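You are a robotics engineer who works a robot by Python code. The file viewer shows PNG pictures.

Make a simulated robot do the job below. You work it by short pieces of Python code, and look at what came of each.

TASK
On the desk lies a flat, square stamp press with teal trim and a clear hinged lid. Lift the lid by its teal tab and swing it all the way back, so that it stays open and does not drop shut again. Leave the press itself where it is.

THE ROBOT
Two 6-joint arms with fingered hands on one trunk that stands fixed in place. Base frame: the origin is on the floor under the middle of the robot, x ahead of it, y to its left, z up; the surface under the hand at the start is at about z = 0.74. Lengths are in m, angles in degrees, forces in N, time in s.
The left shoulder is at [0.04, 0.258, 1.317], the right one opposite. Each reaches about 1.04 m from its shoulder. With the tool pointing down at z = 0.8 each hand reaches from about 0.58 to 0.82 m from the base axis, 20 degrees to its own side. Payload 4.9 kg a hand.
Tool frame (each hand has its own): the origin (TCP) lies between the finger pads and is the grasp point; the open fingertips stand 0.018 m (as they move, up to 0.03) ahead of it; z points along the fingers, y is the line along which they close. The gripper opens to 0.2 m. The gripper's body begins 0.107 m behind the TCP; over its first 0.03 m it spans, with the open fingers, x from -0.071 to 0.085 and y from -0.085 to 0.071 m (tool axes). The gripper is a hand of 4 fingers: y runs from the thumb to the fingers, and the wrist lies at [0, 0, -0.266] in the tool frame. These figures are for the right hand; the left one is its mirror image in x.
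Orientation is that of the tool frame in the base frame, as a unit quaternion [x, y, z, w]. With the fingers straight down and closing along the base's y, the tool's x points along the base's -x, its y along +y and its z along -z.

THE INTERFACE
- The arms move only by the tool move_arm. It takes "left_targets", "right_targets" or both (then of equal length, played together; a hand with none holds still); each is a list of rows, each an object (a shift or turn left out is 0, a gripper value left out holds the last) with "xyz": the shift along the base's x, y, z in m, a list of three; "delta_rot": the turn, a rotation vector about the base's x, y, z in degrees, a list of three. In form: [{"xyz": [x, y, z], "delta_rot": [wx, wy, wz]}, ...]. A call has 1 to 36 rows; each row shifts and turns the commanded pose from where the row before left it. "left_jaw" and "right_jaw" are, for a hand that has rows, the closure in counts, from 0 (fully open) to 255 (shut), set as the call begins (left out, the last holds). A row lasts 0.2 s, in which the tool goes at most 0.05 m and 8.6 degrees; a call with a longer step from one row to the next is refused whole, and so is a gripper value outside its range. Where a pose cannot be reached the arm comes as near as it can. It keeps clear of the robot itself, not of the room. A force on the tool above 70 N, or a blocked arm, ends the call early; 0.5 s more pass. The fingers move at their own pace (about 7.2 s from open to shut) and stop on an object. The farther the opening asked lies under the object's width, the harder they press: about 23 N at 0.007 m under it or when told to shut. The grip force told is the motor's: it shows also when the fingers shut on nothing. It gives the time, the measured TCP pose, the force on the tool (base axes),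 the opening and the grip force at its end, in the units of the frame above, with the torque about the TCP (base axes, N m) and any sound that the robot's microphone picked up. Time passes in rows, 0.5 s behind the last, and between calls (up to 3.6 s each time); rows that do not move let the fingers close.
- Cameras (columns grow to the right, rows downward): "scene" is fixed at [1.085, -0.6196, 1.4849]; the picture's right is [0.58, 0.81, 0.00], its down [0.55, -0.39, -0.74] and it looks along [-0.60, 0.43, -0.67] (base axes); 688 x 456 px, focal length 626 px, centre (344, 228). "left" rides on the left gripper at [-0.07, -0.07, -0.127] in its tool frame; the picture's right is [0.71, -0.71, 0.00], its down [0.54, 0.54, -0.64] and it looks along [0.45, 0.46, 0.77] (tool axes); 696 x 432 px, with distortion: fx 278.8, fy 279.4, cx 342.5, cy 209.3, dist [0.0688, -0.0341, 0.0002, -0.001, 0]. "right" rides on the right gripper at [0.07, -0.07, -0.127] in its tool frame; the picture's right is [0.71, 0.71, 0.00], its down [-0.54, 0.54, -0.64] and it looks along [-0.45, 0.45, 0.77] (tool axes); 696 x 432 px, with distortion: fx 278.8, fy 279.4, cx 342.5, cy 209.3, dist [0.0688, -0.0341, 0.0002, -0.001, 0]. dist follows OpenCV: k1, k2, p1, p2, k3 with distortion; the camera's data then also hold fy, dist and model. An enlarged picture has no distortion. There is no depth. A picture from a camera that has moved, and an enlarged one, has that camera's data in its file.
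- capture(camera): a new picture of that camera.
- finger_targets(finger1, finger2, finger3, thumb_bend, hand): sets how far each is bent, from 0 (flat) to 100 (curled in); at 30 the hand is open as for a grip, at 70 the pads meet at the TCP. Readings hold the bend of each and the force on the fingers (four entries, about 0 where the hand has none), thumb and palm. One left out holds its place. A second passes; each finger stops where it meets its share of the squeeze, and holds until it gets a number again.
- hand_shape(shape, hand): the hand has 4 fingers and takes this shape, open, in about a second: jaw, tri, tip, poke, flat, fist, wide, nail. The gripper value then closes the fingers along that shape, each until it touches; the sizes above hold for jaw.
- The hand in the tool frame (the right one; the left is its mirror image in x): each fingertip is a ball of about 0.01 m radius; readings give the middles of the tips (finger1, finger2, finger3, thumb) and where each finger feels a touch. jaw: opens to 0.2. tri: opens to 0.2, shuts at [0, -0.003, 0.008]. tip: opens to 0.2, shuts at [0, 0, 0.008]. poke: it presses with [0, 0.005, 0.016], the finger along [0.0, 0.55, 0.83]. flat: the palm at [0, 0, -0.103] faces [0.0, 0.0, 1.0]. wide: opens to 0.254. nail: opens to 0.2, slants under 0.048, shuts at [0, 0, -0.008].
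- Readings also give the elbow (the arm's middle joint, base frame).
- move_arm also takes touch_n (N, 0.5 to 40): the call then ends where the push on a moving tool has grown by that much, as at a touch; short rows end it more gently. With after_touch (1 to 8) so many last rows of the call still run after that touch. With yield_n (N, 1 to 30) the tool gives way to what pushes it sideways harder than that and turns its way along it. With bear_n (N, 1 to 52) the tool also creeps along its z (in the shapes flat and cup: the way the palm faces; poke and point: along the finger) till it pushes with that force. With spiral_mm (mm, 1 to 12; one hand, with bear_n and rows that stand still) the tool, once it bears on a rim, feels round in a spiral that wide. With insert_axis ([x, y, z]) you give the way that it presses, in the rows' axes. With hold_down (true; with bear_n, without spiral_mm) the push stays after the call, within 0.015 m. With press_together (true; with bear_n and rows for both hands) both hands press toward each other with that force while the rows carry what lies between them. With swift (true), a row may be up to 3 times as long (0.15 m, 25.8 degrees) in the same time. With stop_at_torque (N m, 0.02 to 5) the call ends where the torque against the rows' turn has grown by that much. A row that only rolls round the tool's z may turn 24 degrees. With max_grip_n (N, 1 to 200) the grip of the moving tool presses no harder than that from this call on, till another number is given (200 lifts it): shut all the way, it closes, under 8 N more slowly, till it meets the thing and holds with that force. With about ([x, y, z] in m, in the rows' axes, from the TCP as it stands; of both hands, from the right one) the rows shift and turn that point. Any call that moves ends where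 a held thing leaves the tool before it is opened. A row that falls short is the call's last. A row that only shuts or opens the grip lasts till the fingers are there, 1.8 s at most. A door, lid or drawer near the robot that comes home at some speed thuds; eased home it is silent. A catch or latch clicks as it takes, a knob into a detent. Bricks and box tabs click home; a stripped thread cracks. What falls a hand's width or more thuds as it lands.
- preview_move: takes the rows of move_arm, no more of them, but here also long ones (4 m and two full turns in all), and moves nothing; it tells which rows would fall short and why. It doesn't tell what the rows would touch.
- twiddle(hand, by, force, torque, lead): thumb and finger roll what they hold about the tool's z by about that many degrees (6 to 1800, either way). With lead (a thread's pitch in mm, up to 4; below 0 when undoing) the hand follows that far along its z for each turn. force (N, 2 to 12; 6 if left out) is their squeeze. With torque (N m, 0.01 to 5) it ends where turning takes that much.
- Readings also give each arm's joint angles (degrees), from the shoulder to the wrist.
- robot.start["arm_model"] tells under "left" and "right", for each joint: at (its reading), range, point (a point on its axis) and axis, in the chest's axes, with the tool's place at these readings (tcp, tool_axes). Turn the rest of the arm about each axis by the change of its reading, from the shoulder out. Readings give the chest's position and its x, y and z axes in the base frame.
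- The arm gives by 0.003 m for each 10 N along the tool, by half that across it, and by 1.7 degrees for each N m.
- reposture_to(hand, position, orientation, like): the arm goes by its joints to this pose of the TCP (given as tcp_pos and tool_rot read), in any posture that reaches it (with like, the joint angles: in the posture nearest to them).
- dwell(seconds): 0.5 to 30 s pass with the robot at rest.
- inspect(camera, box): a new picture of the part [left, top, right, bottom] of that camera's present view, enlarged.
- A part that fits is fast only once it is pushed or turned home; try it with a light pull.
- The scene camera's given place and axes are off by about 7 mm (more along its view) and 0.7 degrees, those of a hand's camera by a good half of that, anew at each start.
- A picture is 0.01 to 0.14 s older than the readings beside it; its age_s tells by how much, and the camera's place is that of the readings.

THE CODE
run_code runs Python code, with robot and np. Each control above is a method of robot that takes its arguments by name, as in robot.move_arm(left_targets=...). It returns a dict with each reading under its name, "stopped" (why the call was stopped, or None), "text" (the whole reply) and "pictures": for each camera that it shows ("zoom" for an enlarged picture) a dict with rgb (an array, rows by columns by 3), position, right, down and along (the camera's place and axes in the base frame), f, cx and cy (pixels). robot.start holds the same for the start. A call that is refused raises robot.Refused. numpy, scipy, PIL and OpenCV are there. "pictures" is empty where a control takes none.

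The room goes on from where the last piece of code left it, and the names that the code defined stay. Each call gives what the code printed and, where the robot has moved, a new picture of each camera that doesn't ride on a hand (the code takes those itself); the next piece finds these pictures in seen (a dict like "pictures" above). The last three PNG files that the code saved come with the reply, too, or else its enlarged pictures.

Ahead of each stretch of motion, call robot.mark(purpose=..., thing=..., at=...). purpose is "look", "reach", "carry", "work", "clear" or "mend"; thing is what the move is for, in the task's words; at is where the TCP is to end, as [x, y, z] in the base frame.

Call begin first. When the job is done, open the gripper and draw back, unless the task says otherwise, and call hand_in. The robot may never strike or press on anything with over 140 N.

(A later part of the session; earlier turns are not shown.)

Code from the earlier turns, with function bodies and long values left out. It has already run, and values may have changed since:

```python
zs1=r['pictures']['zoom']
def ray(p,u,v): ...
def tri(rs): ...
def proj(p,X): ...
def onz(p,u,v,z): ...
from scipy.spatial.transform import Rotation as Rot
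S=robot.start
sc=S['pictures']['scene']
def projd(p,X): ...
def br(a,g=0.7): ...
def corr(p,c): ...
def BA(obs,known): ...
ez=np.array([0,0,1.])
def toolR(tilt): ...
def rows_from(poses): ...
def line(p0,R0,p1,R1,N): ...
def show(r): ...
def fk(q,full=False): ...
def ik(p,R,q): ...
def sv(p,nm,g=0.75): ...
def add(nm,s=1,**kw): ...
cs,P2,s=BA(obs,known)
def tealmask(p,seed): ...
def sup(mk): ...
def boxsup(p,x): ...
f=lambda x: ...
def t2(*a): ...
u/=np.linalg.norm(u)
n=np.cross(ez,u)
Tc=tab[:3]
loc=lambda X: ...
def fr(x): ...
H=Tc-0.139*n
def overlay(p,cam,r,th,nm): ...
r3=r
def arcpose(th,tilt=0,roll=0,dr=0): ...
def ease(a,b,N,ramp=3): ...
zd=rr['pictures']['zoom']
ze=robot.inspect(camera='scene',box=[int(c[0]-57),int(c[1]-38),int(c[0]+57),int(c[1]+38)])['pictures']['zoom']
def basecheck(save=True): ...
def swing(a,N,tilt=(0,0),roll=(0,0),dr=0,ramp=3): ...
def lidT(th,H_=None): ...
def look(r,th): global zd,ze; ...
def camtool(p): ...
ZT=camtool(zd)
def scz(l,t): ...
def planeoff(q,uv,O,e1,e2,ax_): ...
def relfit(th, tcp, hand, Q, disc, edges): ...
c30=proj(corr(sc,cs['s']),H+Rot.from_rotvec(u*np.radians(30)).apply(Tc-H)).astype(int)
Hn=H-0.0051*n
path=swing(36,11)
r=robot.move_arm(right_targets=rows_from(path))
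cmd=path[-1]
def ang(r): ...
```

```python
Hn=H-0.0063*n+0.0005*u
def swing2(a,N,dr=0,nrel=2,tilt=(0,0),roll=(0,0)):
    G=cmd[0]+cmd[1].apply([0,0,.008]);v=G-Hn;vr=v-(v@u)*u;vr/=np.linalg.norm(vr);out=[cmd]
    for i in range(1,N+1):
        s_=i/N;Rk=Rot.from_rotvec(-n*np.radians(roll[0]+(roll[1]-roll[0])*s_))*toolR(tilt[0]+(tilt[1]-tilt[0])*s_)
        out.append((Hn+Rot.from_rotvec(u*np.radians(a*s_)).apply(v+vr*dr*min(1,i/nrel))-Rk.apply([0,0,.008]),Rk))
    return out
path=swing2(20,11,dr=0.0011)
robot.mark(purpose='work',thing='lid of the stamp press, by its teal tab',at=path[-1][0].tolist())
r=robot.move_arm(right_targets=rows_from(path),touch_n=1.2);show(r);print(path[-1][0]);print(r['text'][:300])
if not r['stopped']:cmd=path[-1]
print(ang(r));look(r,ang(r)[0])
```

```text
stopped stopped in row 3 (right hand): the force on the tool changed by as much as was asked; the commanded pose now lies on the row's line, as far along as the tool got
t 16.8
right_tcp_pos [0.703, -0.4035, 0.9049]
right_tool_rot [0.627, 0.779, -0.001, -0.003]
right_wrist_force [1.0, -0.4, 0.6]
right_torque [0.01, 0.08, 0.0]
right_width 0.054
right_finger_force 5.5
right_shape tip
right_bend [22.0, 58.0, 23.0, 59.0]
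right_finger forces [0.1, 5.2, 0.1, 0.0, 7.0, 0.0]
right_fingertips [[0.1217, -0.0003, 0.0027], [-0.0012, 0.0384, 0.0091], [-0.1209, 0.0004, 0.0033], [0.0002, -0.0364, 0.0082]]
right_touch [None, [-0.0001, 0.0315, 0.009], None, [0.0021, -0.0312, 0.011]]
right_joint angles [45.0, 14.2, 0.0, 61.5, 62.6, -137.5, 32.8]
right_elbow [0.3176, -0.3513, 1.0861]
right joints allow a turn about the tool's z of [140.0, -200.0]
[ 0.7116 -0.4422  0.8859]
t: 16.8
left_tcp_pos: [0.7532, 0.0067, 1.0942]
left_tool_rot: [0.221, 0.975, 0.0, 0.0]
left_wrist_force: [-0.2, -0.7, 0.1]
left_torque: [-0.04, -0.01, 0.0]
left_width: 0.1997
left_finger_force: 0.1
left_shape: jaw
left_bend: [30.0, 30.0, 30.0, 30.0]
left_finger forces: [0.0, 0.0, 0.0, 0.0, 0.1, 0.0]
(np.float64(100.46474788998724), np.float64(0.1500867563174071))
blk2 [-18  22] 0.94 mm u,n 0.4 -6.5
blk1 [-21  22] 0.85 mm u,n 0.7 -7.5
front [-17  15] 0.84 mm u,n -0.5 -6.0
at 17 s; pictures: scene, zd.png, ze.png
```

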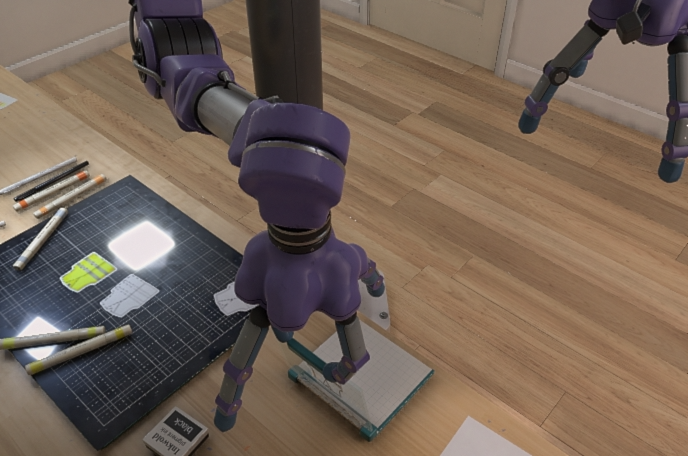

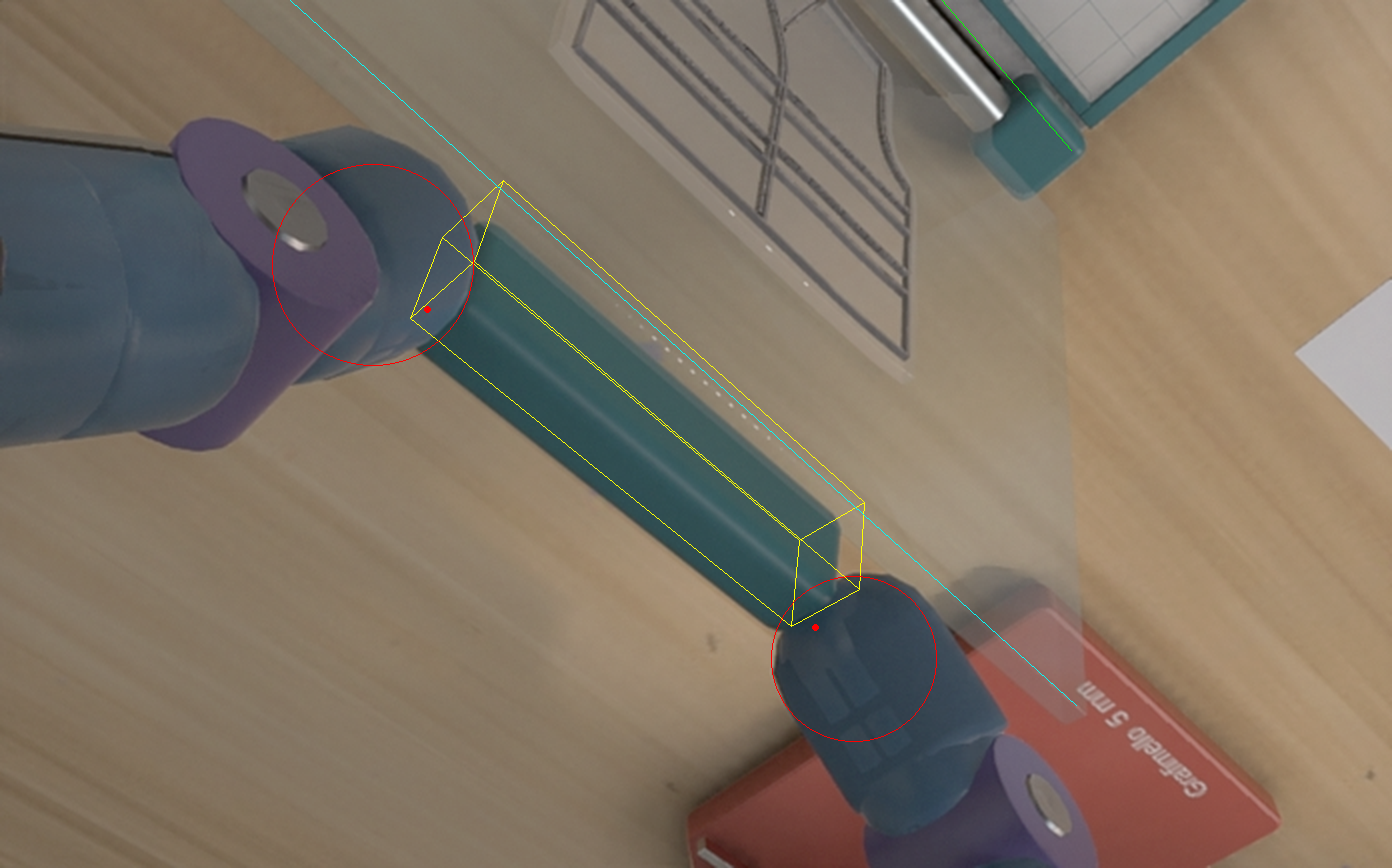

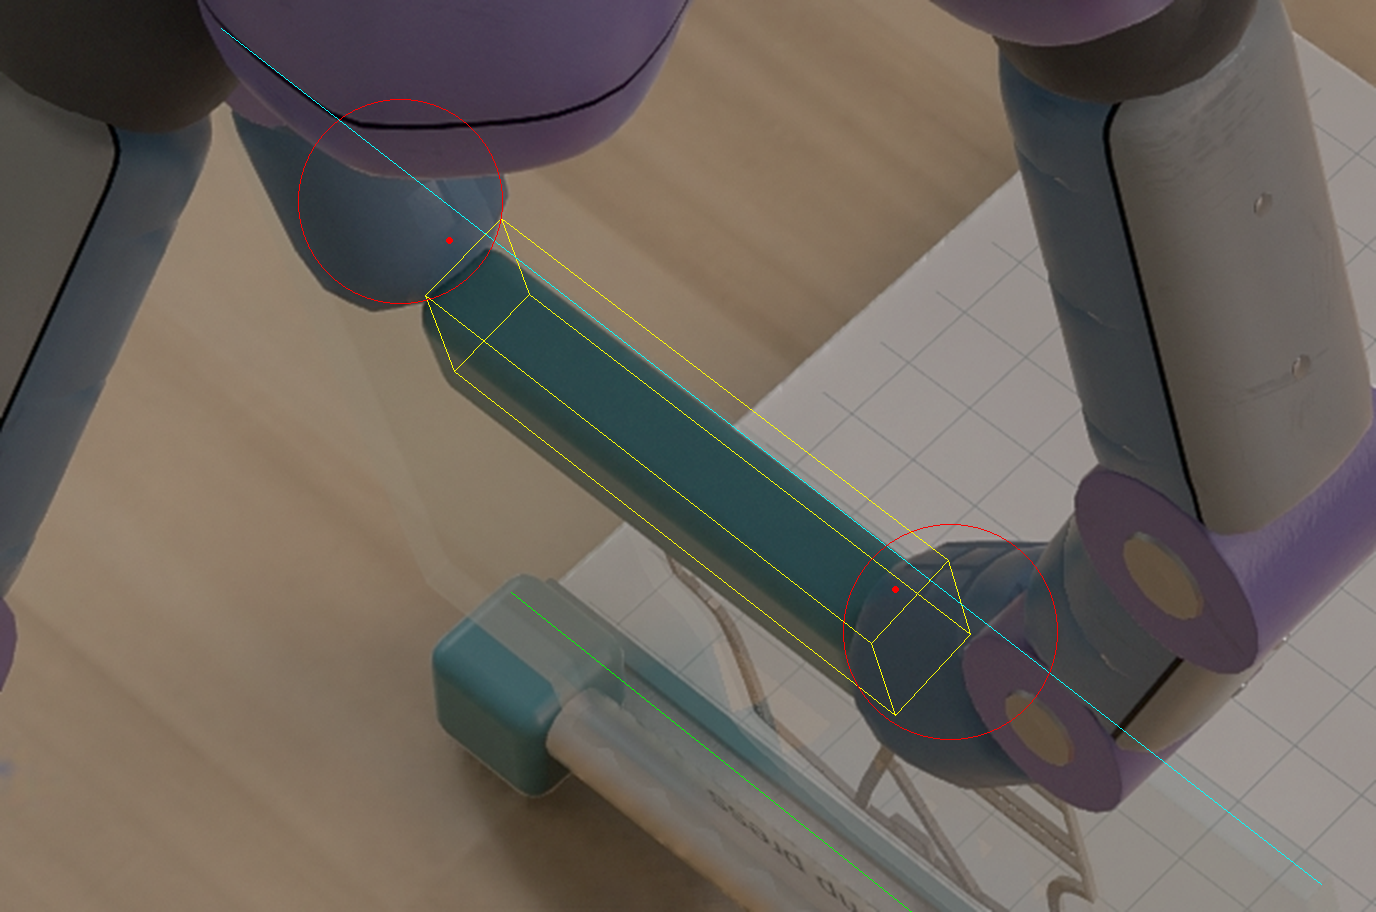

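```python
def oncmd(path,r):
    p=np.array(r['right_tcp_pos']);best=None
    for a,b in zip(path[:-1],path[1:]):
        d=b[0]-a[0];t=np.clip((p-a[0])@d/(d@d),0,1);x=a[0]+t*d;e=np.linalg.norm(x-p)
        if best is None or e<best[0]:best=(e,x,Rot.from_rotvec((b[1]*a[1].inv()).as_rotvec()*t)*a[1])
    return best[1],best[2]
cmd=oncmd(path,r);print(cmd[0])
path=swing2(18,10,dr=0)
robot.mark(purpose='work',thing='lid of the stamp press, by its teal tab',at=path[-1][0].tolist())
r=robot.move_arm(right_targets=rows_from(path),touch_n=2.0);show(r);print(path[-1][0])
cmd=oncmd(path,r) if r['stopped'] else path[-1]
print(ang(r));look(r,ang(r)[0])
```

```text
[ 0.7029 -0.4032  0.902 ]
stopped stopped in row 3 (right hand): the force on the tool changed by as much as was asked; the commanded pose now lies on the row's line, as far along as the tool got
t 18.0
right_tcp_pos [0.7045, -0.4084, 0.9037]
right_tool_rot [0.627, 0.779, -0.001, -0.003]
right_wrist_force [-0.1, 0.2, 0.4]
right_torque [0.02, 0.04, -0.02]
right_width 0.0539
right_finger_force 4.9
right_shape tip
right_bend [22.0, 59.0, 23.0, 59.0]
right_finger forces [0.1, 4.9, 0.1, 0.1, 6.7, 0.1]
right_fingertips [[0.1217, -0.0003, 0.0027], [-0.0004, 0.0384, 0.0088], [-0.1209, 0.0004, 0.0033], [0.0002, -0.0364, 0.0082]]
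right_touch [None, [0.0, 0.0312, 0.009], None, [0.001, -0.031, 0.0112]]
right_joint angles [45.5, 14.6, 0.0, 60.3, 62.0, -136.4, 31.6]
right_elbow [0.3226, -0.3521, 1.0893]
right joints allow a turn about the tool's z of [140.0, -200.0]
[ 0.7121 -0.4446  0.8842]
(np.float64(102.46693361100834), np.float64(0.1502102310795247))
blk2 [-16  23] 0.93 mm u,n 0.9 -6.4
blk1 [-21  24] 0.81 mm u,n 1.0 -7.8
front [-17  15] 0.84 mm u,n -0.5 -6.0
at 18 s; pictures: scene, zd.png, ze.png
```

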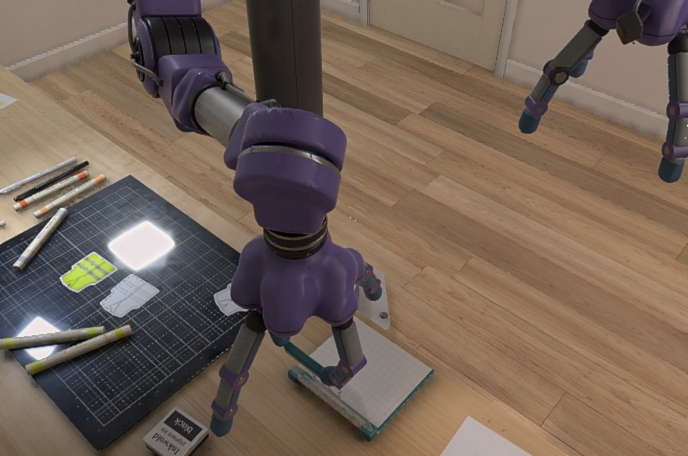

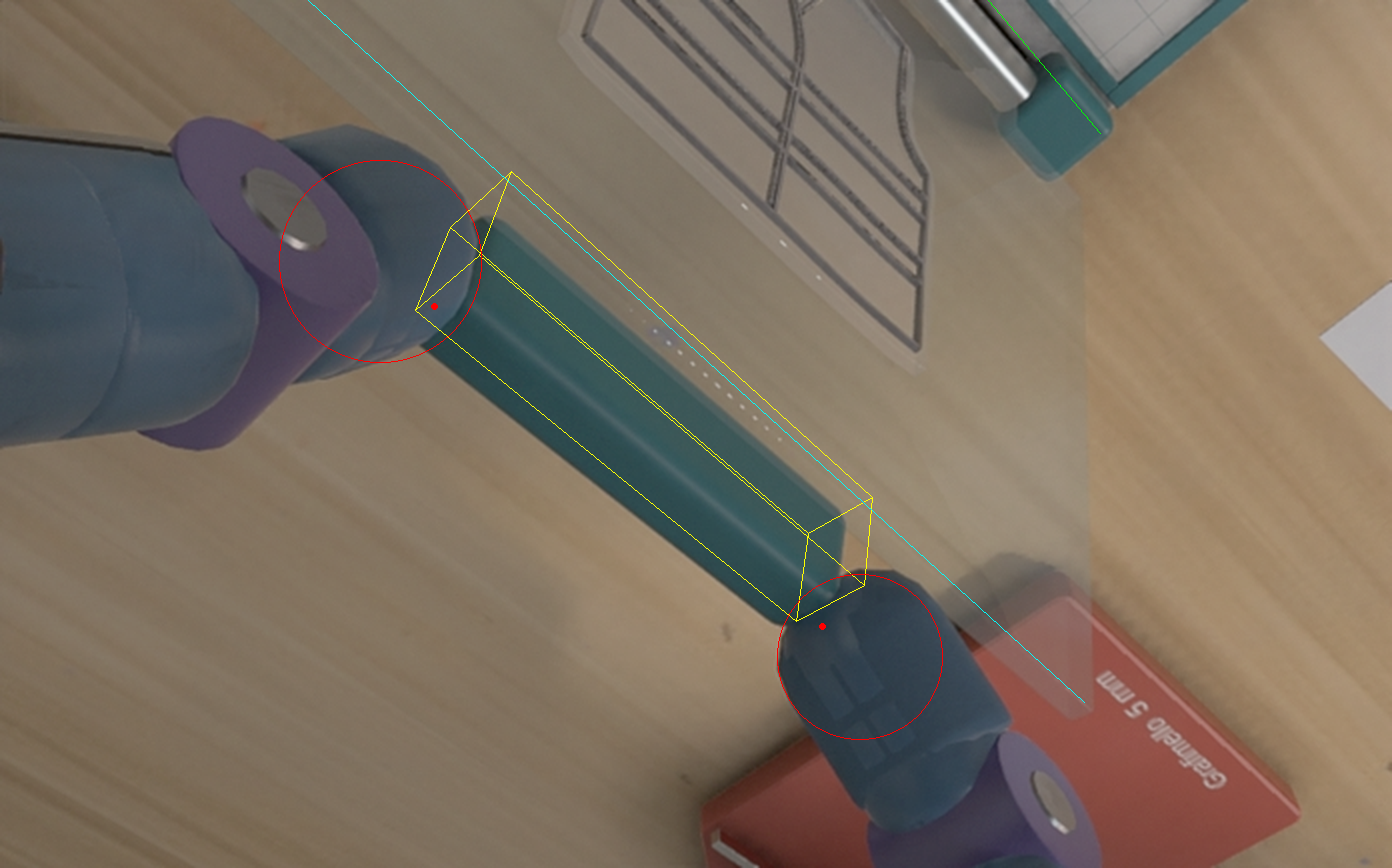

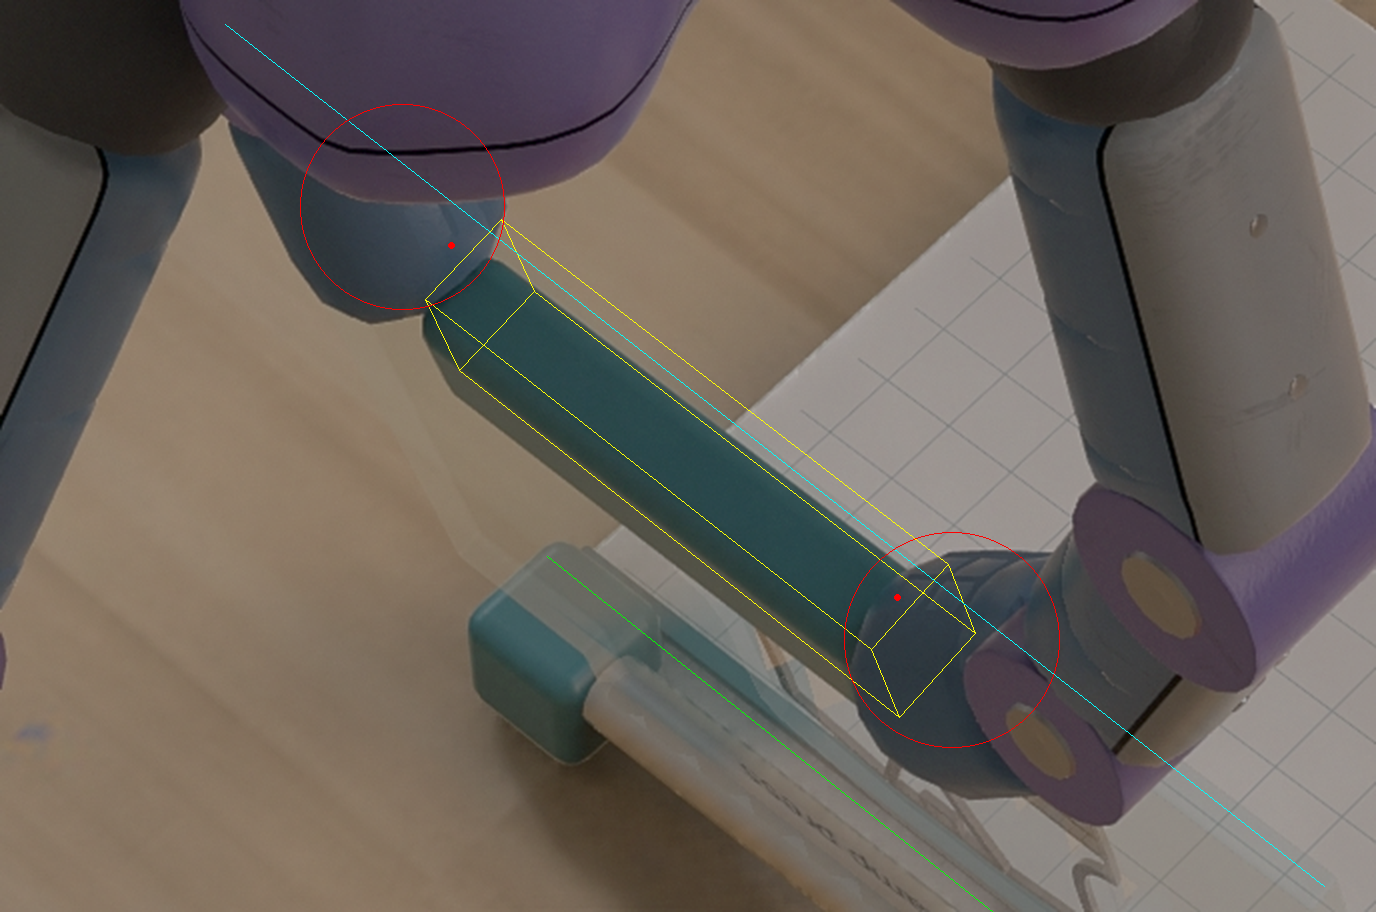

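```python
relfit(102.5,r['right_tcp_pos'],[(640,346),(560,452)],corr(ze,cs['s']),(1041,741),[(750,450),(670,566)])
q=robot.inspect(camera='right',box=[285,120,401,215])['pictures']['zoom'];sv(q,'zd.png')
q=robot.inspect(camera='right',box=[280,0,450,130])['pictures']['zoom'];sv(q,'zh.png')
print(fk(np.array(r['right_joint angles']))[0],fk(np.array(r3['right_joint angles']))[0])
```

```text
102.5 tip rel. tab centre (out,up) mm [ 8.738  -2.0958] hand offset 0.3013446173608953
[ 0.7046 -0.4084  0.9035] [ 0.663  -0.224   0.7675]
at 18 s; pictures: zd.png, zh.png
```

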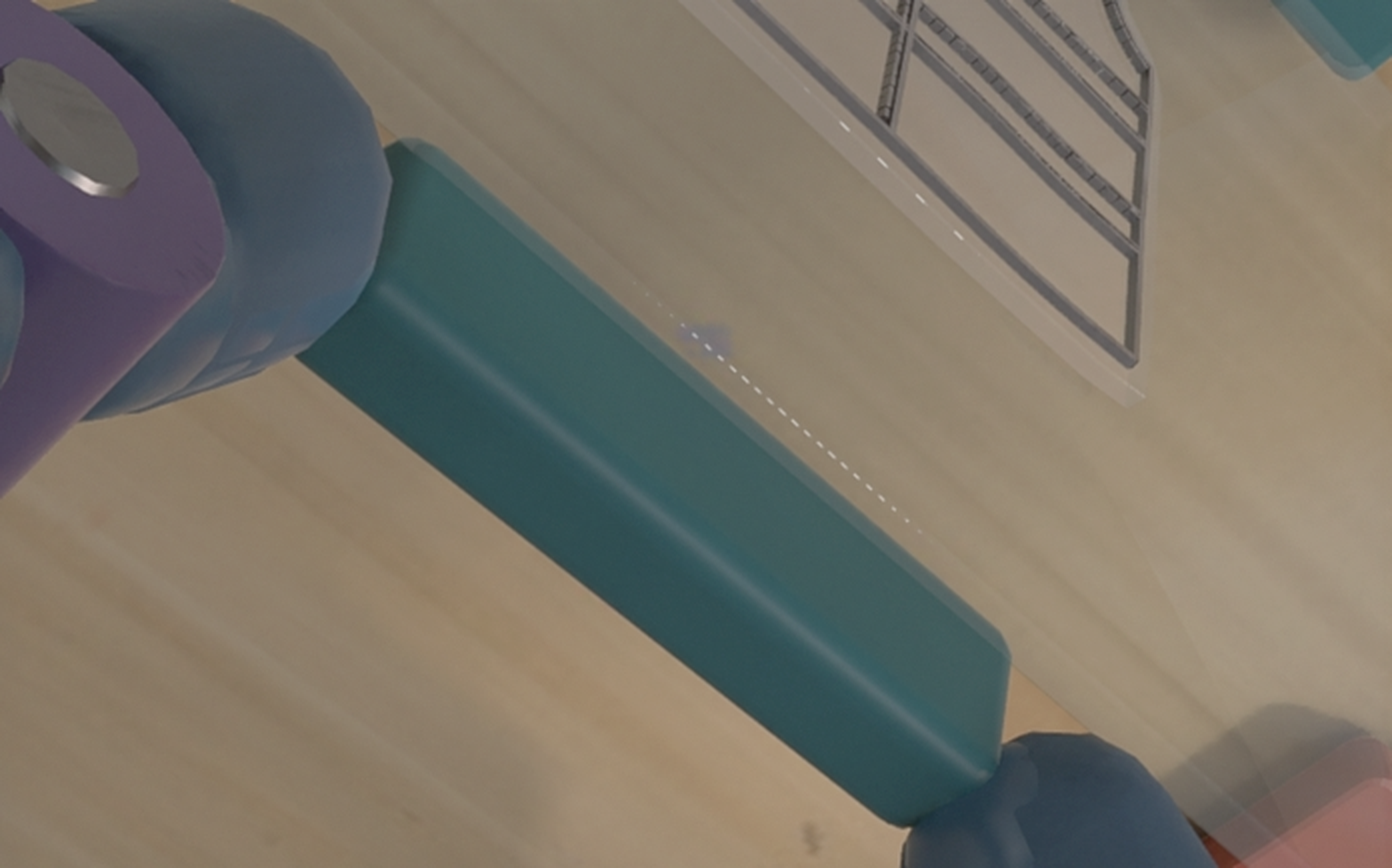

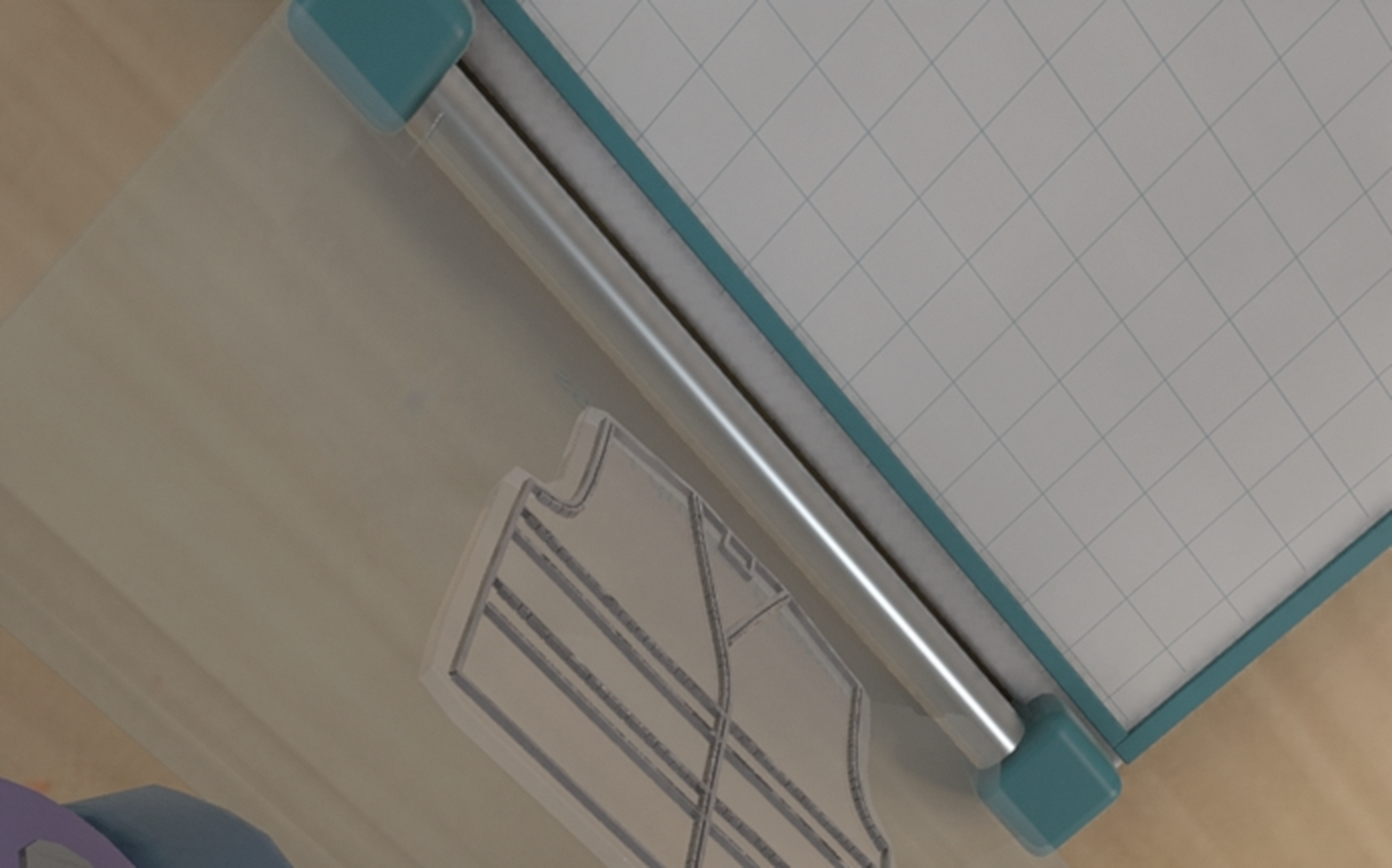

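```python
Hn=H-0.0075*n+0.0007*u;Hn[2]=0.7522
cmd=(np.array(r['right_tcp_pos']),toolR(0))
path=swing(17,8,tilt=(0,-15))
q=np.array(r['right_joint angles'])
for p_,R_ in path: q,e=ik(p_,R_,q)
print(q,e)
robot.mark(purpose='work',thing='lid of the stamp press, by its teal tab',at=path[-1][0].tolist())
r=robot.move_arm(right_targets=rows_from(path));show(r);print(path[-1][0])
cmd=oncmd(path,r) if r['stopped'] else path[-1]
print(ang(r));look(r,ang(r)[0]+1.3)
```

```text
[  56.904    21.0527    0.       34.2768   68.2343 -124.8026   15.379 ] 3.4833217364266677e-10
stopped None
t 19.9
right_tcp_pos [0.7138, -0.45, 0.885]
right_tool_rot [0.623, 0.771, 0.08, -0.105]
right_wrist_force [-0.6, -0.7, 0.6]
right_torque [-0.03, 0.03, -0.06]
right_width 0.0542
right_finger_force 5.0
right_shape tip
right_bend [22.0, 59.0, 23.0, 59.0]
right_finger forces [0.1, 5.3, 0.0, 0.0, 5.2, 0.1]
right_fingertips [[0.1217, -0.0003, 0.0027], [-0.0004, 0.0384, 0.0088], [-0.1209, 0.0004, 0.0033], [0.0002, -0.0364, 0.0082]]
right_touch [None, [0.0005, 0.031, 0.0087], None, [0.0005, -0.0291, 0.0077]]
right_joint angles [57.9, 20.9, 0.0, 32.4, 67.4, -124.3, 15.0]
right_elbow [0.3514, -0.3927, 1.1591]
right joints allow a turn about the tool's z of [150.0, -180.0]
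[ 0.7137 -0.4497  0.8857]
(np.float64(119.39618208897033), np.float64(0.14829826976108842))
blk2 [-13  19] 0.91 mm u,n 0.8 -5.2
blk1 [-46 -60] 0.58 mm u,n -19.9 4.5
front [-16  13] 0.84 mm u,n -0.6 -5.4
at 20 s; pictures: scene, zd.png, ze.png
```

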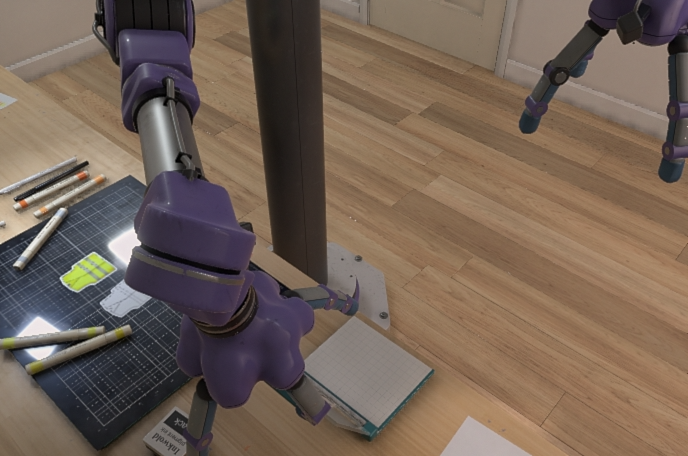

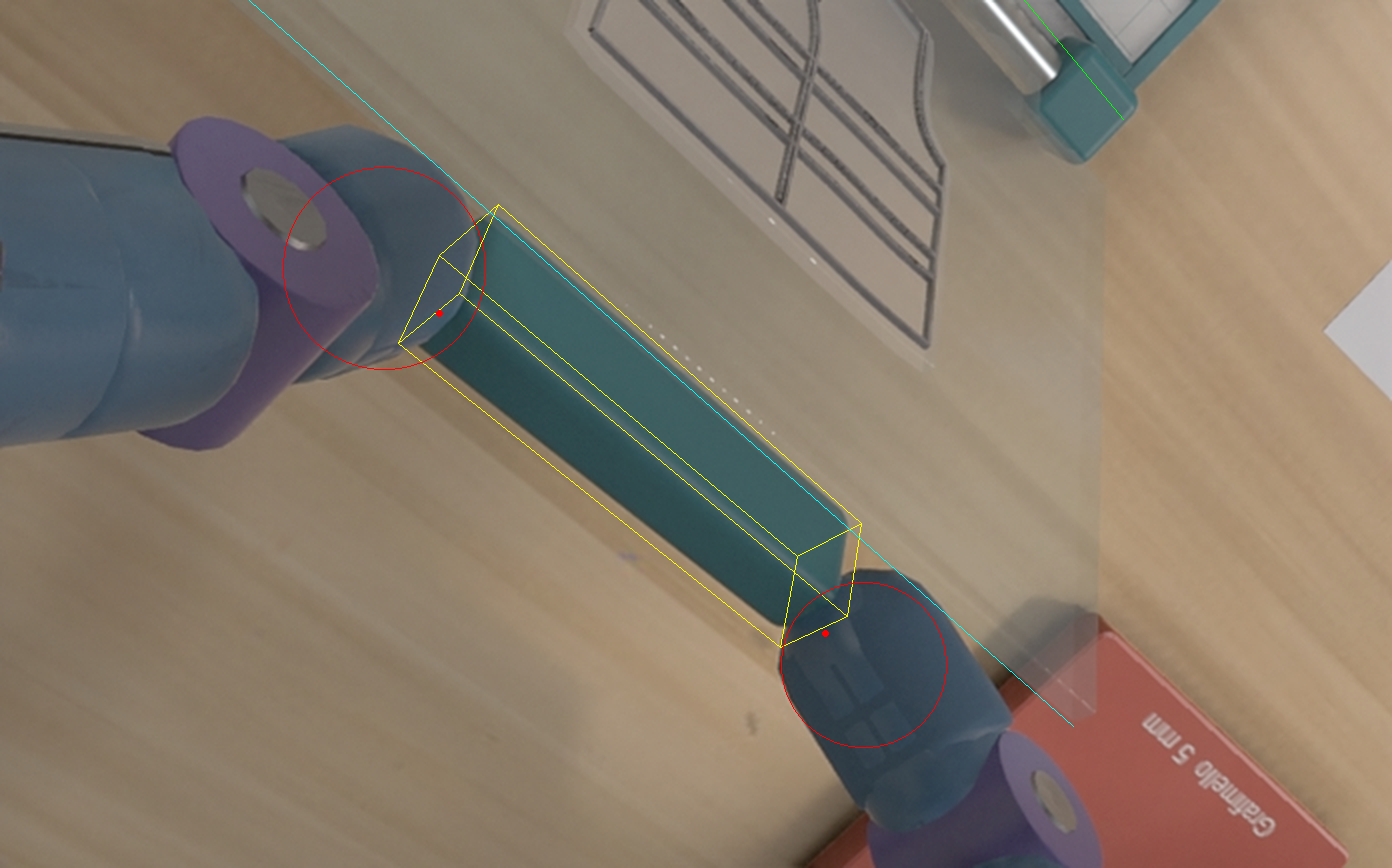

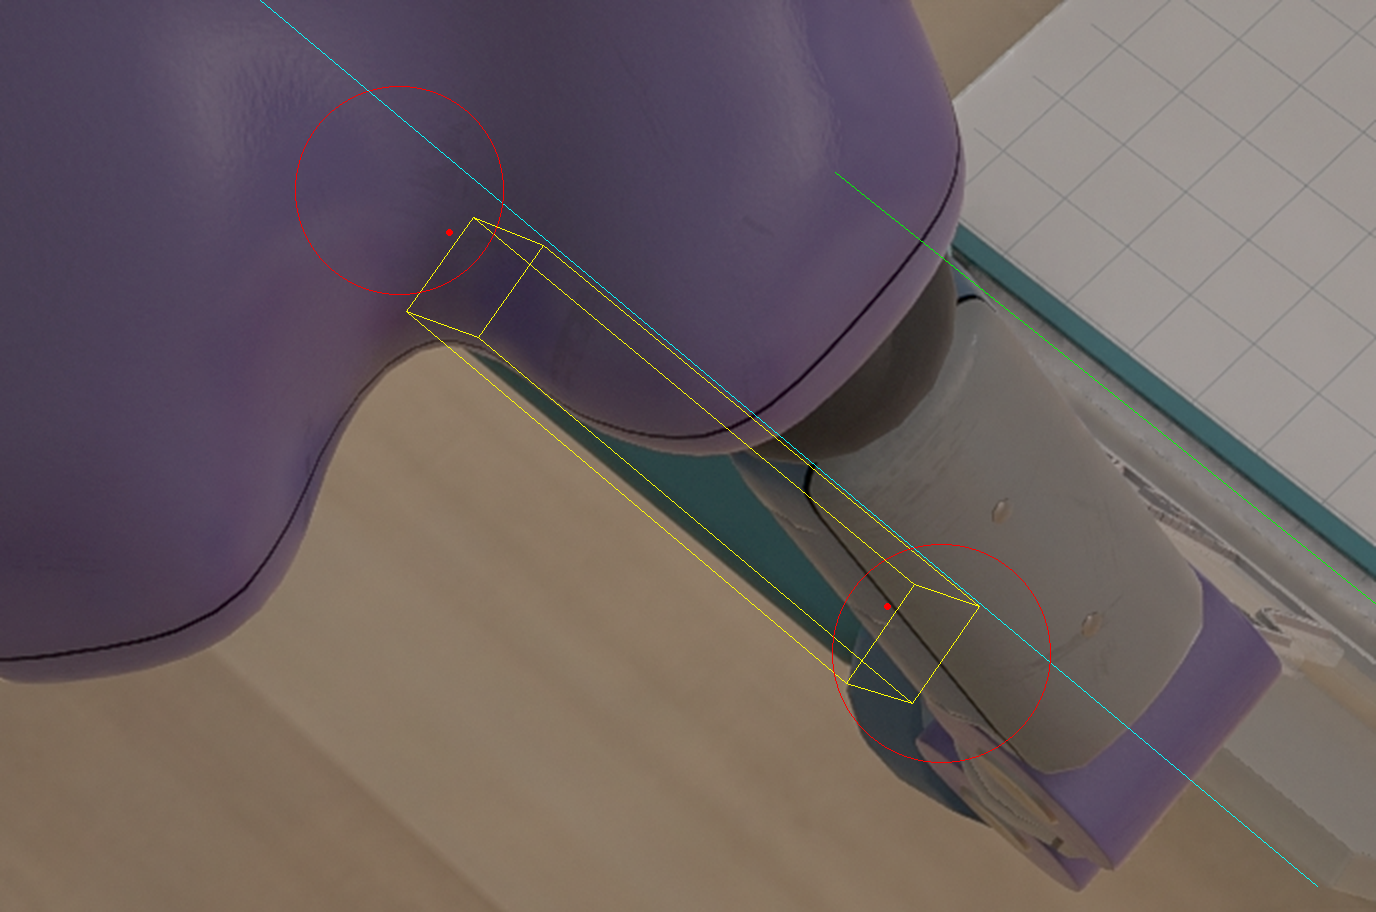

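```python
Hn=H-0.0066*n+0.0007*u;Hn[2]=0.7522
for a,tl in [(22,-10),(22,-8),(35,-3),(35,-1),(45,1),(45,3),(50,3),(50,5)]:
    path=swing(a,10,tilt=(-15,tl));q=np.array(r['right_joint angles'])
    for p_,R_ in path: q,e=ik(p_,R_,q)
    print(a,tl,path[-1][0],q.round(0),round(e,2),'side tips z',(p_+R_.apply([.122,0,.003]))[2].round(3),(p_+R_.apply([-.122,0,.003])).round(3))
path=swing(22,11,tilt=(-15,-8))
pv=robot.preview_move(right_targets=rows_from(path))['text'];print(pv)
if 'every row is in reach' in pv:
    robot.mark(purpose='work',thing='lid of the stamp press, by its teal tab',at=path[-1][0].tolist())
    r=robot.move_arm(right_targets=rows_from(path));show(r);print(path[-1][0])
    cmd=oncmd(path,r) if r['stopped'] else path[-1]
    print(ang(r));look(r,ang(r)[0]+1.3)
```

```text
22 -10 [ 0.7226 -0.4893  0.8466] [  68.   21.    0.   10.   48. -102.   -3.] 0.28 side tips z 0.865 [ 0.749 -0.606  0.822]
22 -8 [ 0.7225 -0.4891  0.8467] [  61.   21.    0.   23.   52. -109.    3.] 0.0 side tips z 0.861 [ 0.749 -0.607  0.827]
35 -3 [ 0.7259 -0.5043  0.8172] [ 63.  20.   0.  16.  42. -98.  -3.] 0.0 side tips z 0.821 [ 0.752 -0.623  0.808]
35 -1 [ 0.7258 -0.5041  0.8172] [  58.   20.    0.   24.   43. -102.    1.] 0.0 side tips z 0.816 [ 0.752 -0.623  0.812]
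45 1 [ 0.7275 -0.5114  0.7924] [ 64.  19.   0.  10.  34. -89.  -6.] 0.52 side tips z 0.787 [ 0.754 -0.631  0.792]
45 3 [ 0.7274 -0.5111  0.7924] [ 58.  18.   0.  21.  36. -94.  -1.] 0.0 side tips z 0.783 [ 0.754 -0.63   0.796]
50 3 [ 0.7279 -0.5133  0.7795] [ 63.  18.   0.  10.  31. -86.  -6.] 1.01 side tips z 0.77 [ 0.754 -0.632  0.783]
50 5 [ 0.7278 -0.5131  0.7795] [ 58.  18.   0.  19.  32. -91.  -2.] 0.0 side tips z 0.766 [ 0.754 -0.632  0.787]
every row is in reach
right fingertips at the last pose, as now bent (base frame): [[0.697, -0.372, 0.86], [0.759, -0.48, 0.837], [0.748, -0.606, 0.825], [0.686, -0.497, 0.839]]
stopped None
t 22.6
right_tcp_pos [0.7228, -0.4893, 0.846]
right_tool_rot [0.624, 0.778, 0.042, -0.057]
right_wrist_force [-1.1, 0.0, 0.7]
right_torque [-0.02, 0.01, 0.0]
right_width 0.0543
right_finger_force 5.1
right_shape tip
right_bend [22.0, 59.0, 23.0, 59.0]
right_finger forces [0.1, 5.0, 0.1, 0.0, 5.4, 0.0]
right_fingertips [[0.1217, -0.0003, 0.0027], [-0.0004, 0.0384, 0.0088], [-0.1209, 0.0004, 0.0033], [0.0002, -0.0364, 0.0082]]
right_touch [None, [0.0002, 0.0311, 0.0092], None, [0.0005, -0.0286, 0.0081]]
right_joint angles [61.7, 20.6, 0.0, 21.2, 51.0, -108.1, 2.3]
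right_elbow [0.3613, -0.3902, 1.1775]
right joints allow a turn about the tool's z of [170.0, -170.0]
[ 0.7225 -0.4891  0.8467]
(np.float64(141.72434370280382), np.float64(0.14907560983251233))
blk2 [-15  18] 0.97 mm u,n 0.3 -5.3
blk1 [ 0 35] 0.68 mm u,n 6.8 -6.7
front [-16  14] 0.84 mm u,n -0.5 -5.6
at 23 s; pictures: scene, zd.png, ze.png
```

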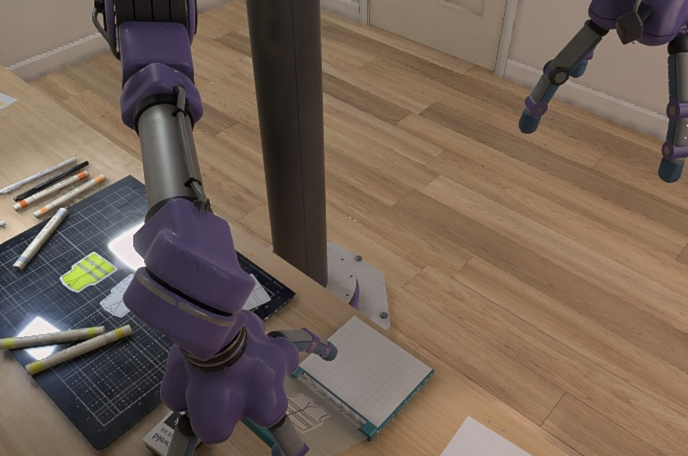

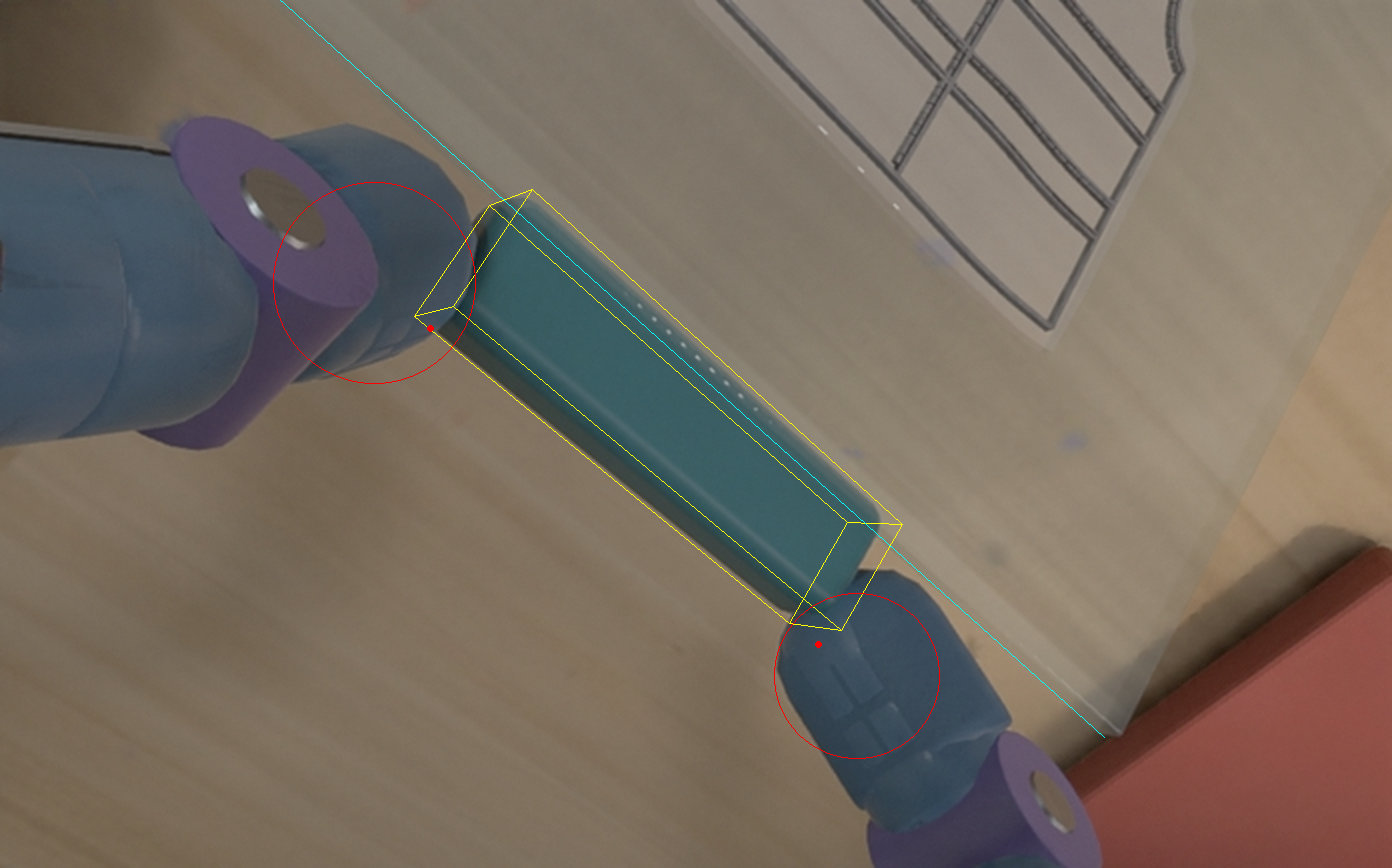

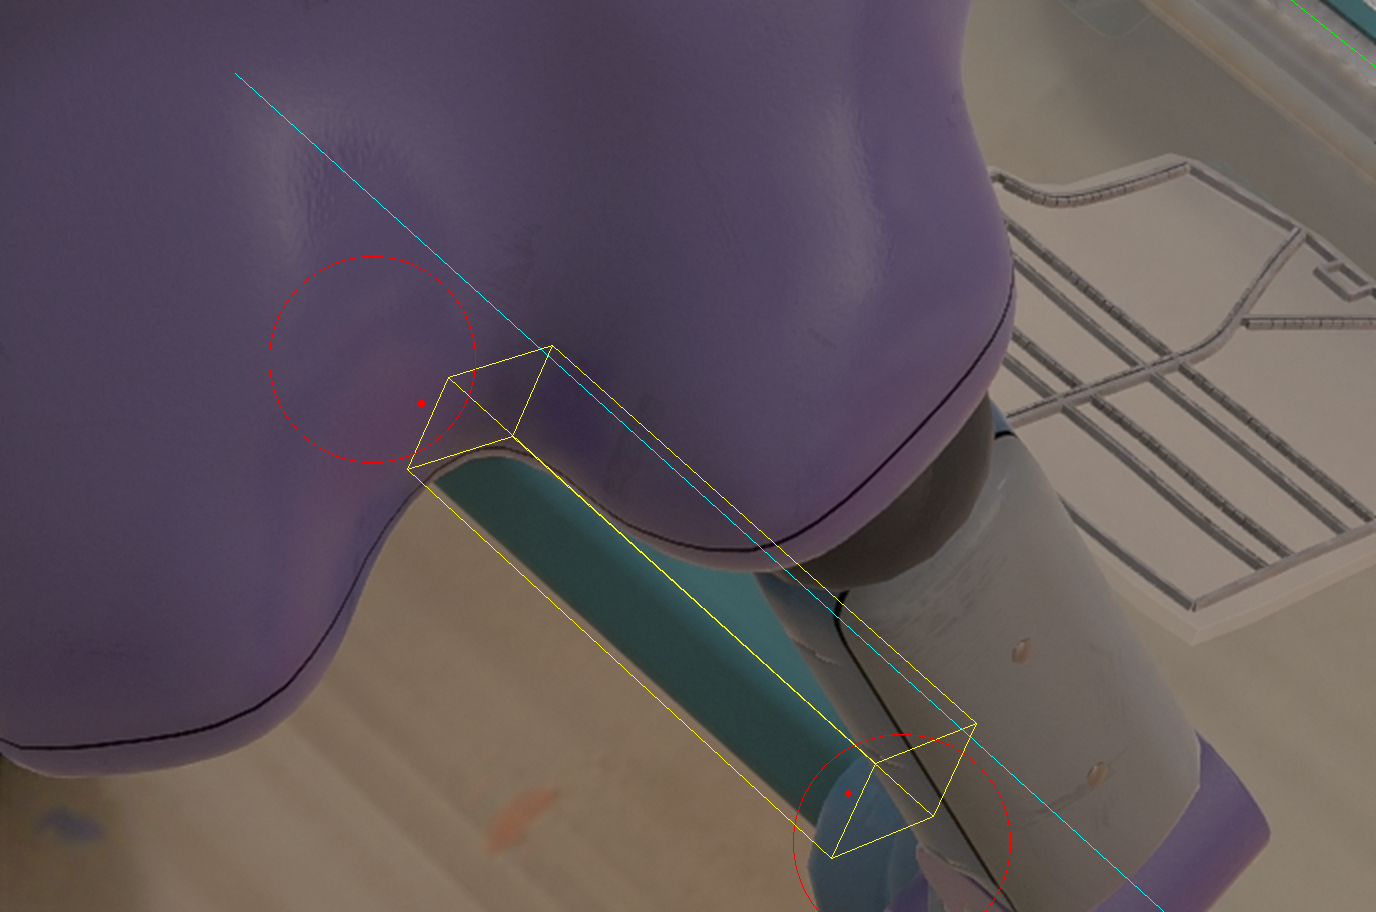

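```python
def test(path):
    q=np.array(r['right_joint angles']);mn=99
    for p_,R_ in path: q,e=ik(p_,R_,q);mn=min(mn,q[3])
    print(path[-1][0],q.round(0),round(mn),round(e,2),'side tip',(p_+R_.apply([.122,0,.003]))[2].round(4),(p_+R_.apply([.138,0,-.007]))[2].round(4),'z',R_.apply([0,0,1]))
for a,tl,ro in [(22,-1,2),(22,0,2),(22,1,1.5),(29,2,2),(32,2,2.5),(34,2,3),(34,3,3)]:
    print(a,tl,ro,end=' ');test(swing(a,11,tilt=(-8,tl),roll=(0,ro)))
path=swing(22,11,tilt=(-8,0.5),roll=(0,1.5),dr=-0.0007)
pv=robot.preview_move(right_targets=rows_from(path))['text'];print(pv)
if 'every row is in reach' in pv:
    robot.mark(purpose='work',thing='lid of the stamp press, by its teal tab',at=path[-1][0].tolist())
    r=robot.move_arm(right_targets=rows_from(path));show(r);print(path[-1][0])
    cmd=oncmd(path,r) if r['stopped'] else path[-1]
    print(ang(r));look(r,ang(r)[0]+1.3)
    p1=robot.capture(camera='right')['pictures']['right'];sv(p1,'r1.png')
```

```text
22 -1 2 [ 0.7271 -0.5112  0.7949] [ 59.  20.   0.  20.  41. -94.  -4.] 20 0.0 side tip 0.794 0.8043 z [ 0.0303  0.0246 -0.9992]
22 0 2 [ 0.7271 -0.511   0.7949] [ 57.  20.   0.  23.  41. -96.  -2.] 22 0.0 side tip 0.7919 0.8019 z [ 0.0341  0.0076 -0.9994]
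22 1 1.5 [ 0.7271 -0.5109  0.7949] [ 56.  19.   0.  24.  40. -96.  -1.] 23 0.0 side tip 0.7898 0.7995 z [ 0.0293 -0.0113 -0.9995]
29 2 2 [ 0.7277 -0.5138  0.777 ] [ 58.  19.   0.  19.  36. -90.  -4.] 19 0.0 side tip 0.7697 0.7791 z [ 0.0416 -0.0265 -0.9988]
32 2 2.5 [ 0.7278 -0.5145  0.7692] [ 59.  19.   0.  16.  35. -87.  -6.] 16 0.0 side tip 0.7619 0.7713 z [ 0.0501 -0.0246 -0.9984]
34 2 3 [ 0.7278 -0.5147  0.764 ] [ 59.  19.   0.  15.  35. -85.  -7.] 15 0.0 side tip 0.7567 0.7661 z [ 0.0586 -0.0227 -0.998 ]
34 3 3 [ 0.7278 -0.5146  0.764 ] [ 56.  19.   0.  20.  35. -87.  -5.] 20 0.0 side tip 0.7546 0.7637 z [ 0.0624 -0.0397 -0.9973]
every row is in reach
right fingertips at the last pose, as now bent (base frame): [[0.701, -0.393, 0.791], [0.764, -0.503, 0.786], [0.753, -0.629, 0.791], [0.691, -0.519, 0.786]]
stopped None
t 25.0
right_tcp_pos [0.7274, -0.51, 0.7961]
right_tool_rot [0.625, 0.78, 0.005, 0.008]
right_wrist_force [-0.3, 0.2, -0.2]
right_torque [0.0, 0.09, -0.01]
right_width 0.0536
right_finger_force 4.7
right_shape tip
right_bend [22.0, 59.0, 23.0, 59.0]
right_finger forces [0.0, 4.8, 0.1, 0.0, 5.3, 0.0]
right_fingertips [[0.1217, -0.0003, 0.0027], [-0.0004, 0.0384, 0.0088], [-0.1209, 0.0004, 0.0033], [0.0002, -0.0364, 0.0082]]
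right_touch [None, [0.0006, 0.0308, 0.0088], None, [0.0003, -0.0294, 0.0086]]
right_joint angles [58.1, 19.4, 0.0, 20.9, 39.1, -95.3, -2.1]
right_elbow [0.3565, -0.3806, 1.1566]
right joints allow a turn about the tool's z of [180.0, -170.0]
[ 0.727  -0.5103  0.7947]
(np.float64(162.92277103308814), np.float64(0.14863783350287))
blk2 [-19  21] 0.99 mm u,n 0.1 -6.4
blk1 [ 60 -31] 0.64 mm u,n 4.3 15.4
front [-17  18] 0.83 mm u,n -0.0 -6.6
at 25 s; pictures: scene, zd.png, ze.png, r1.png
```

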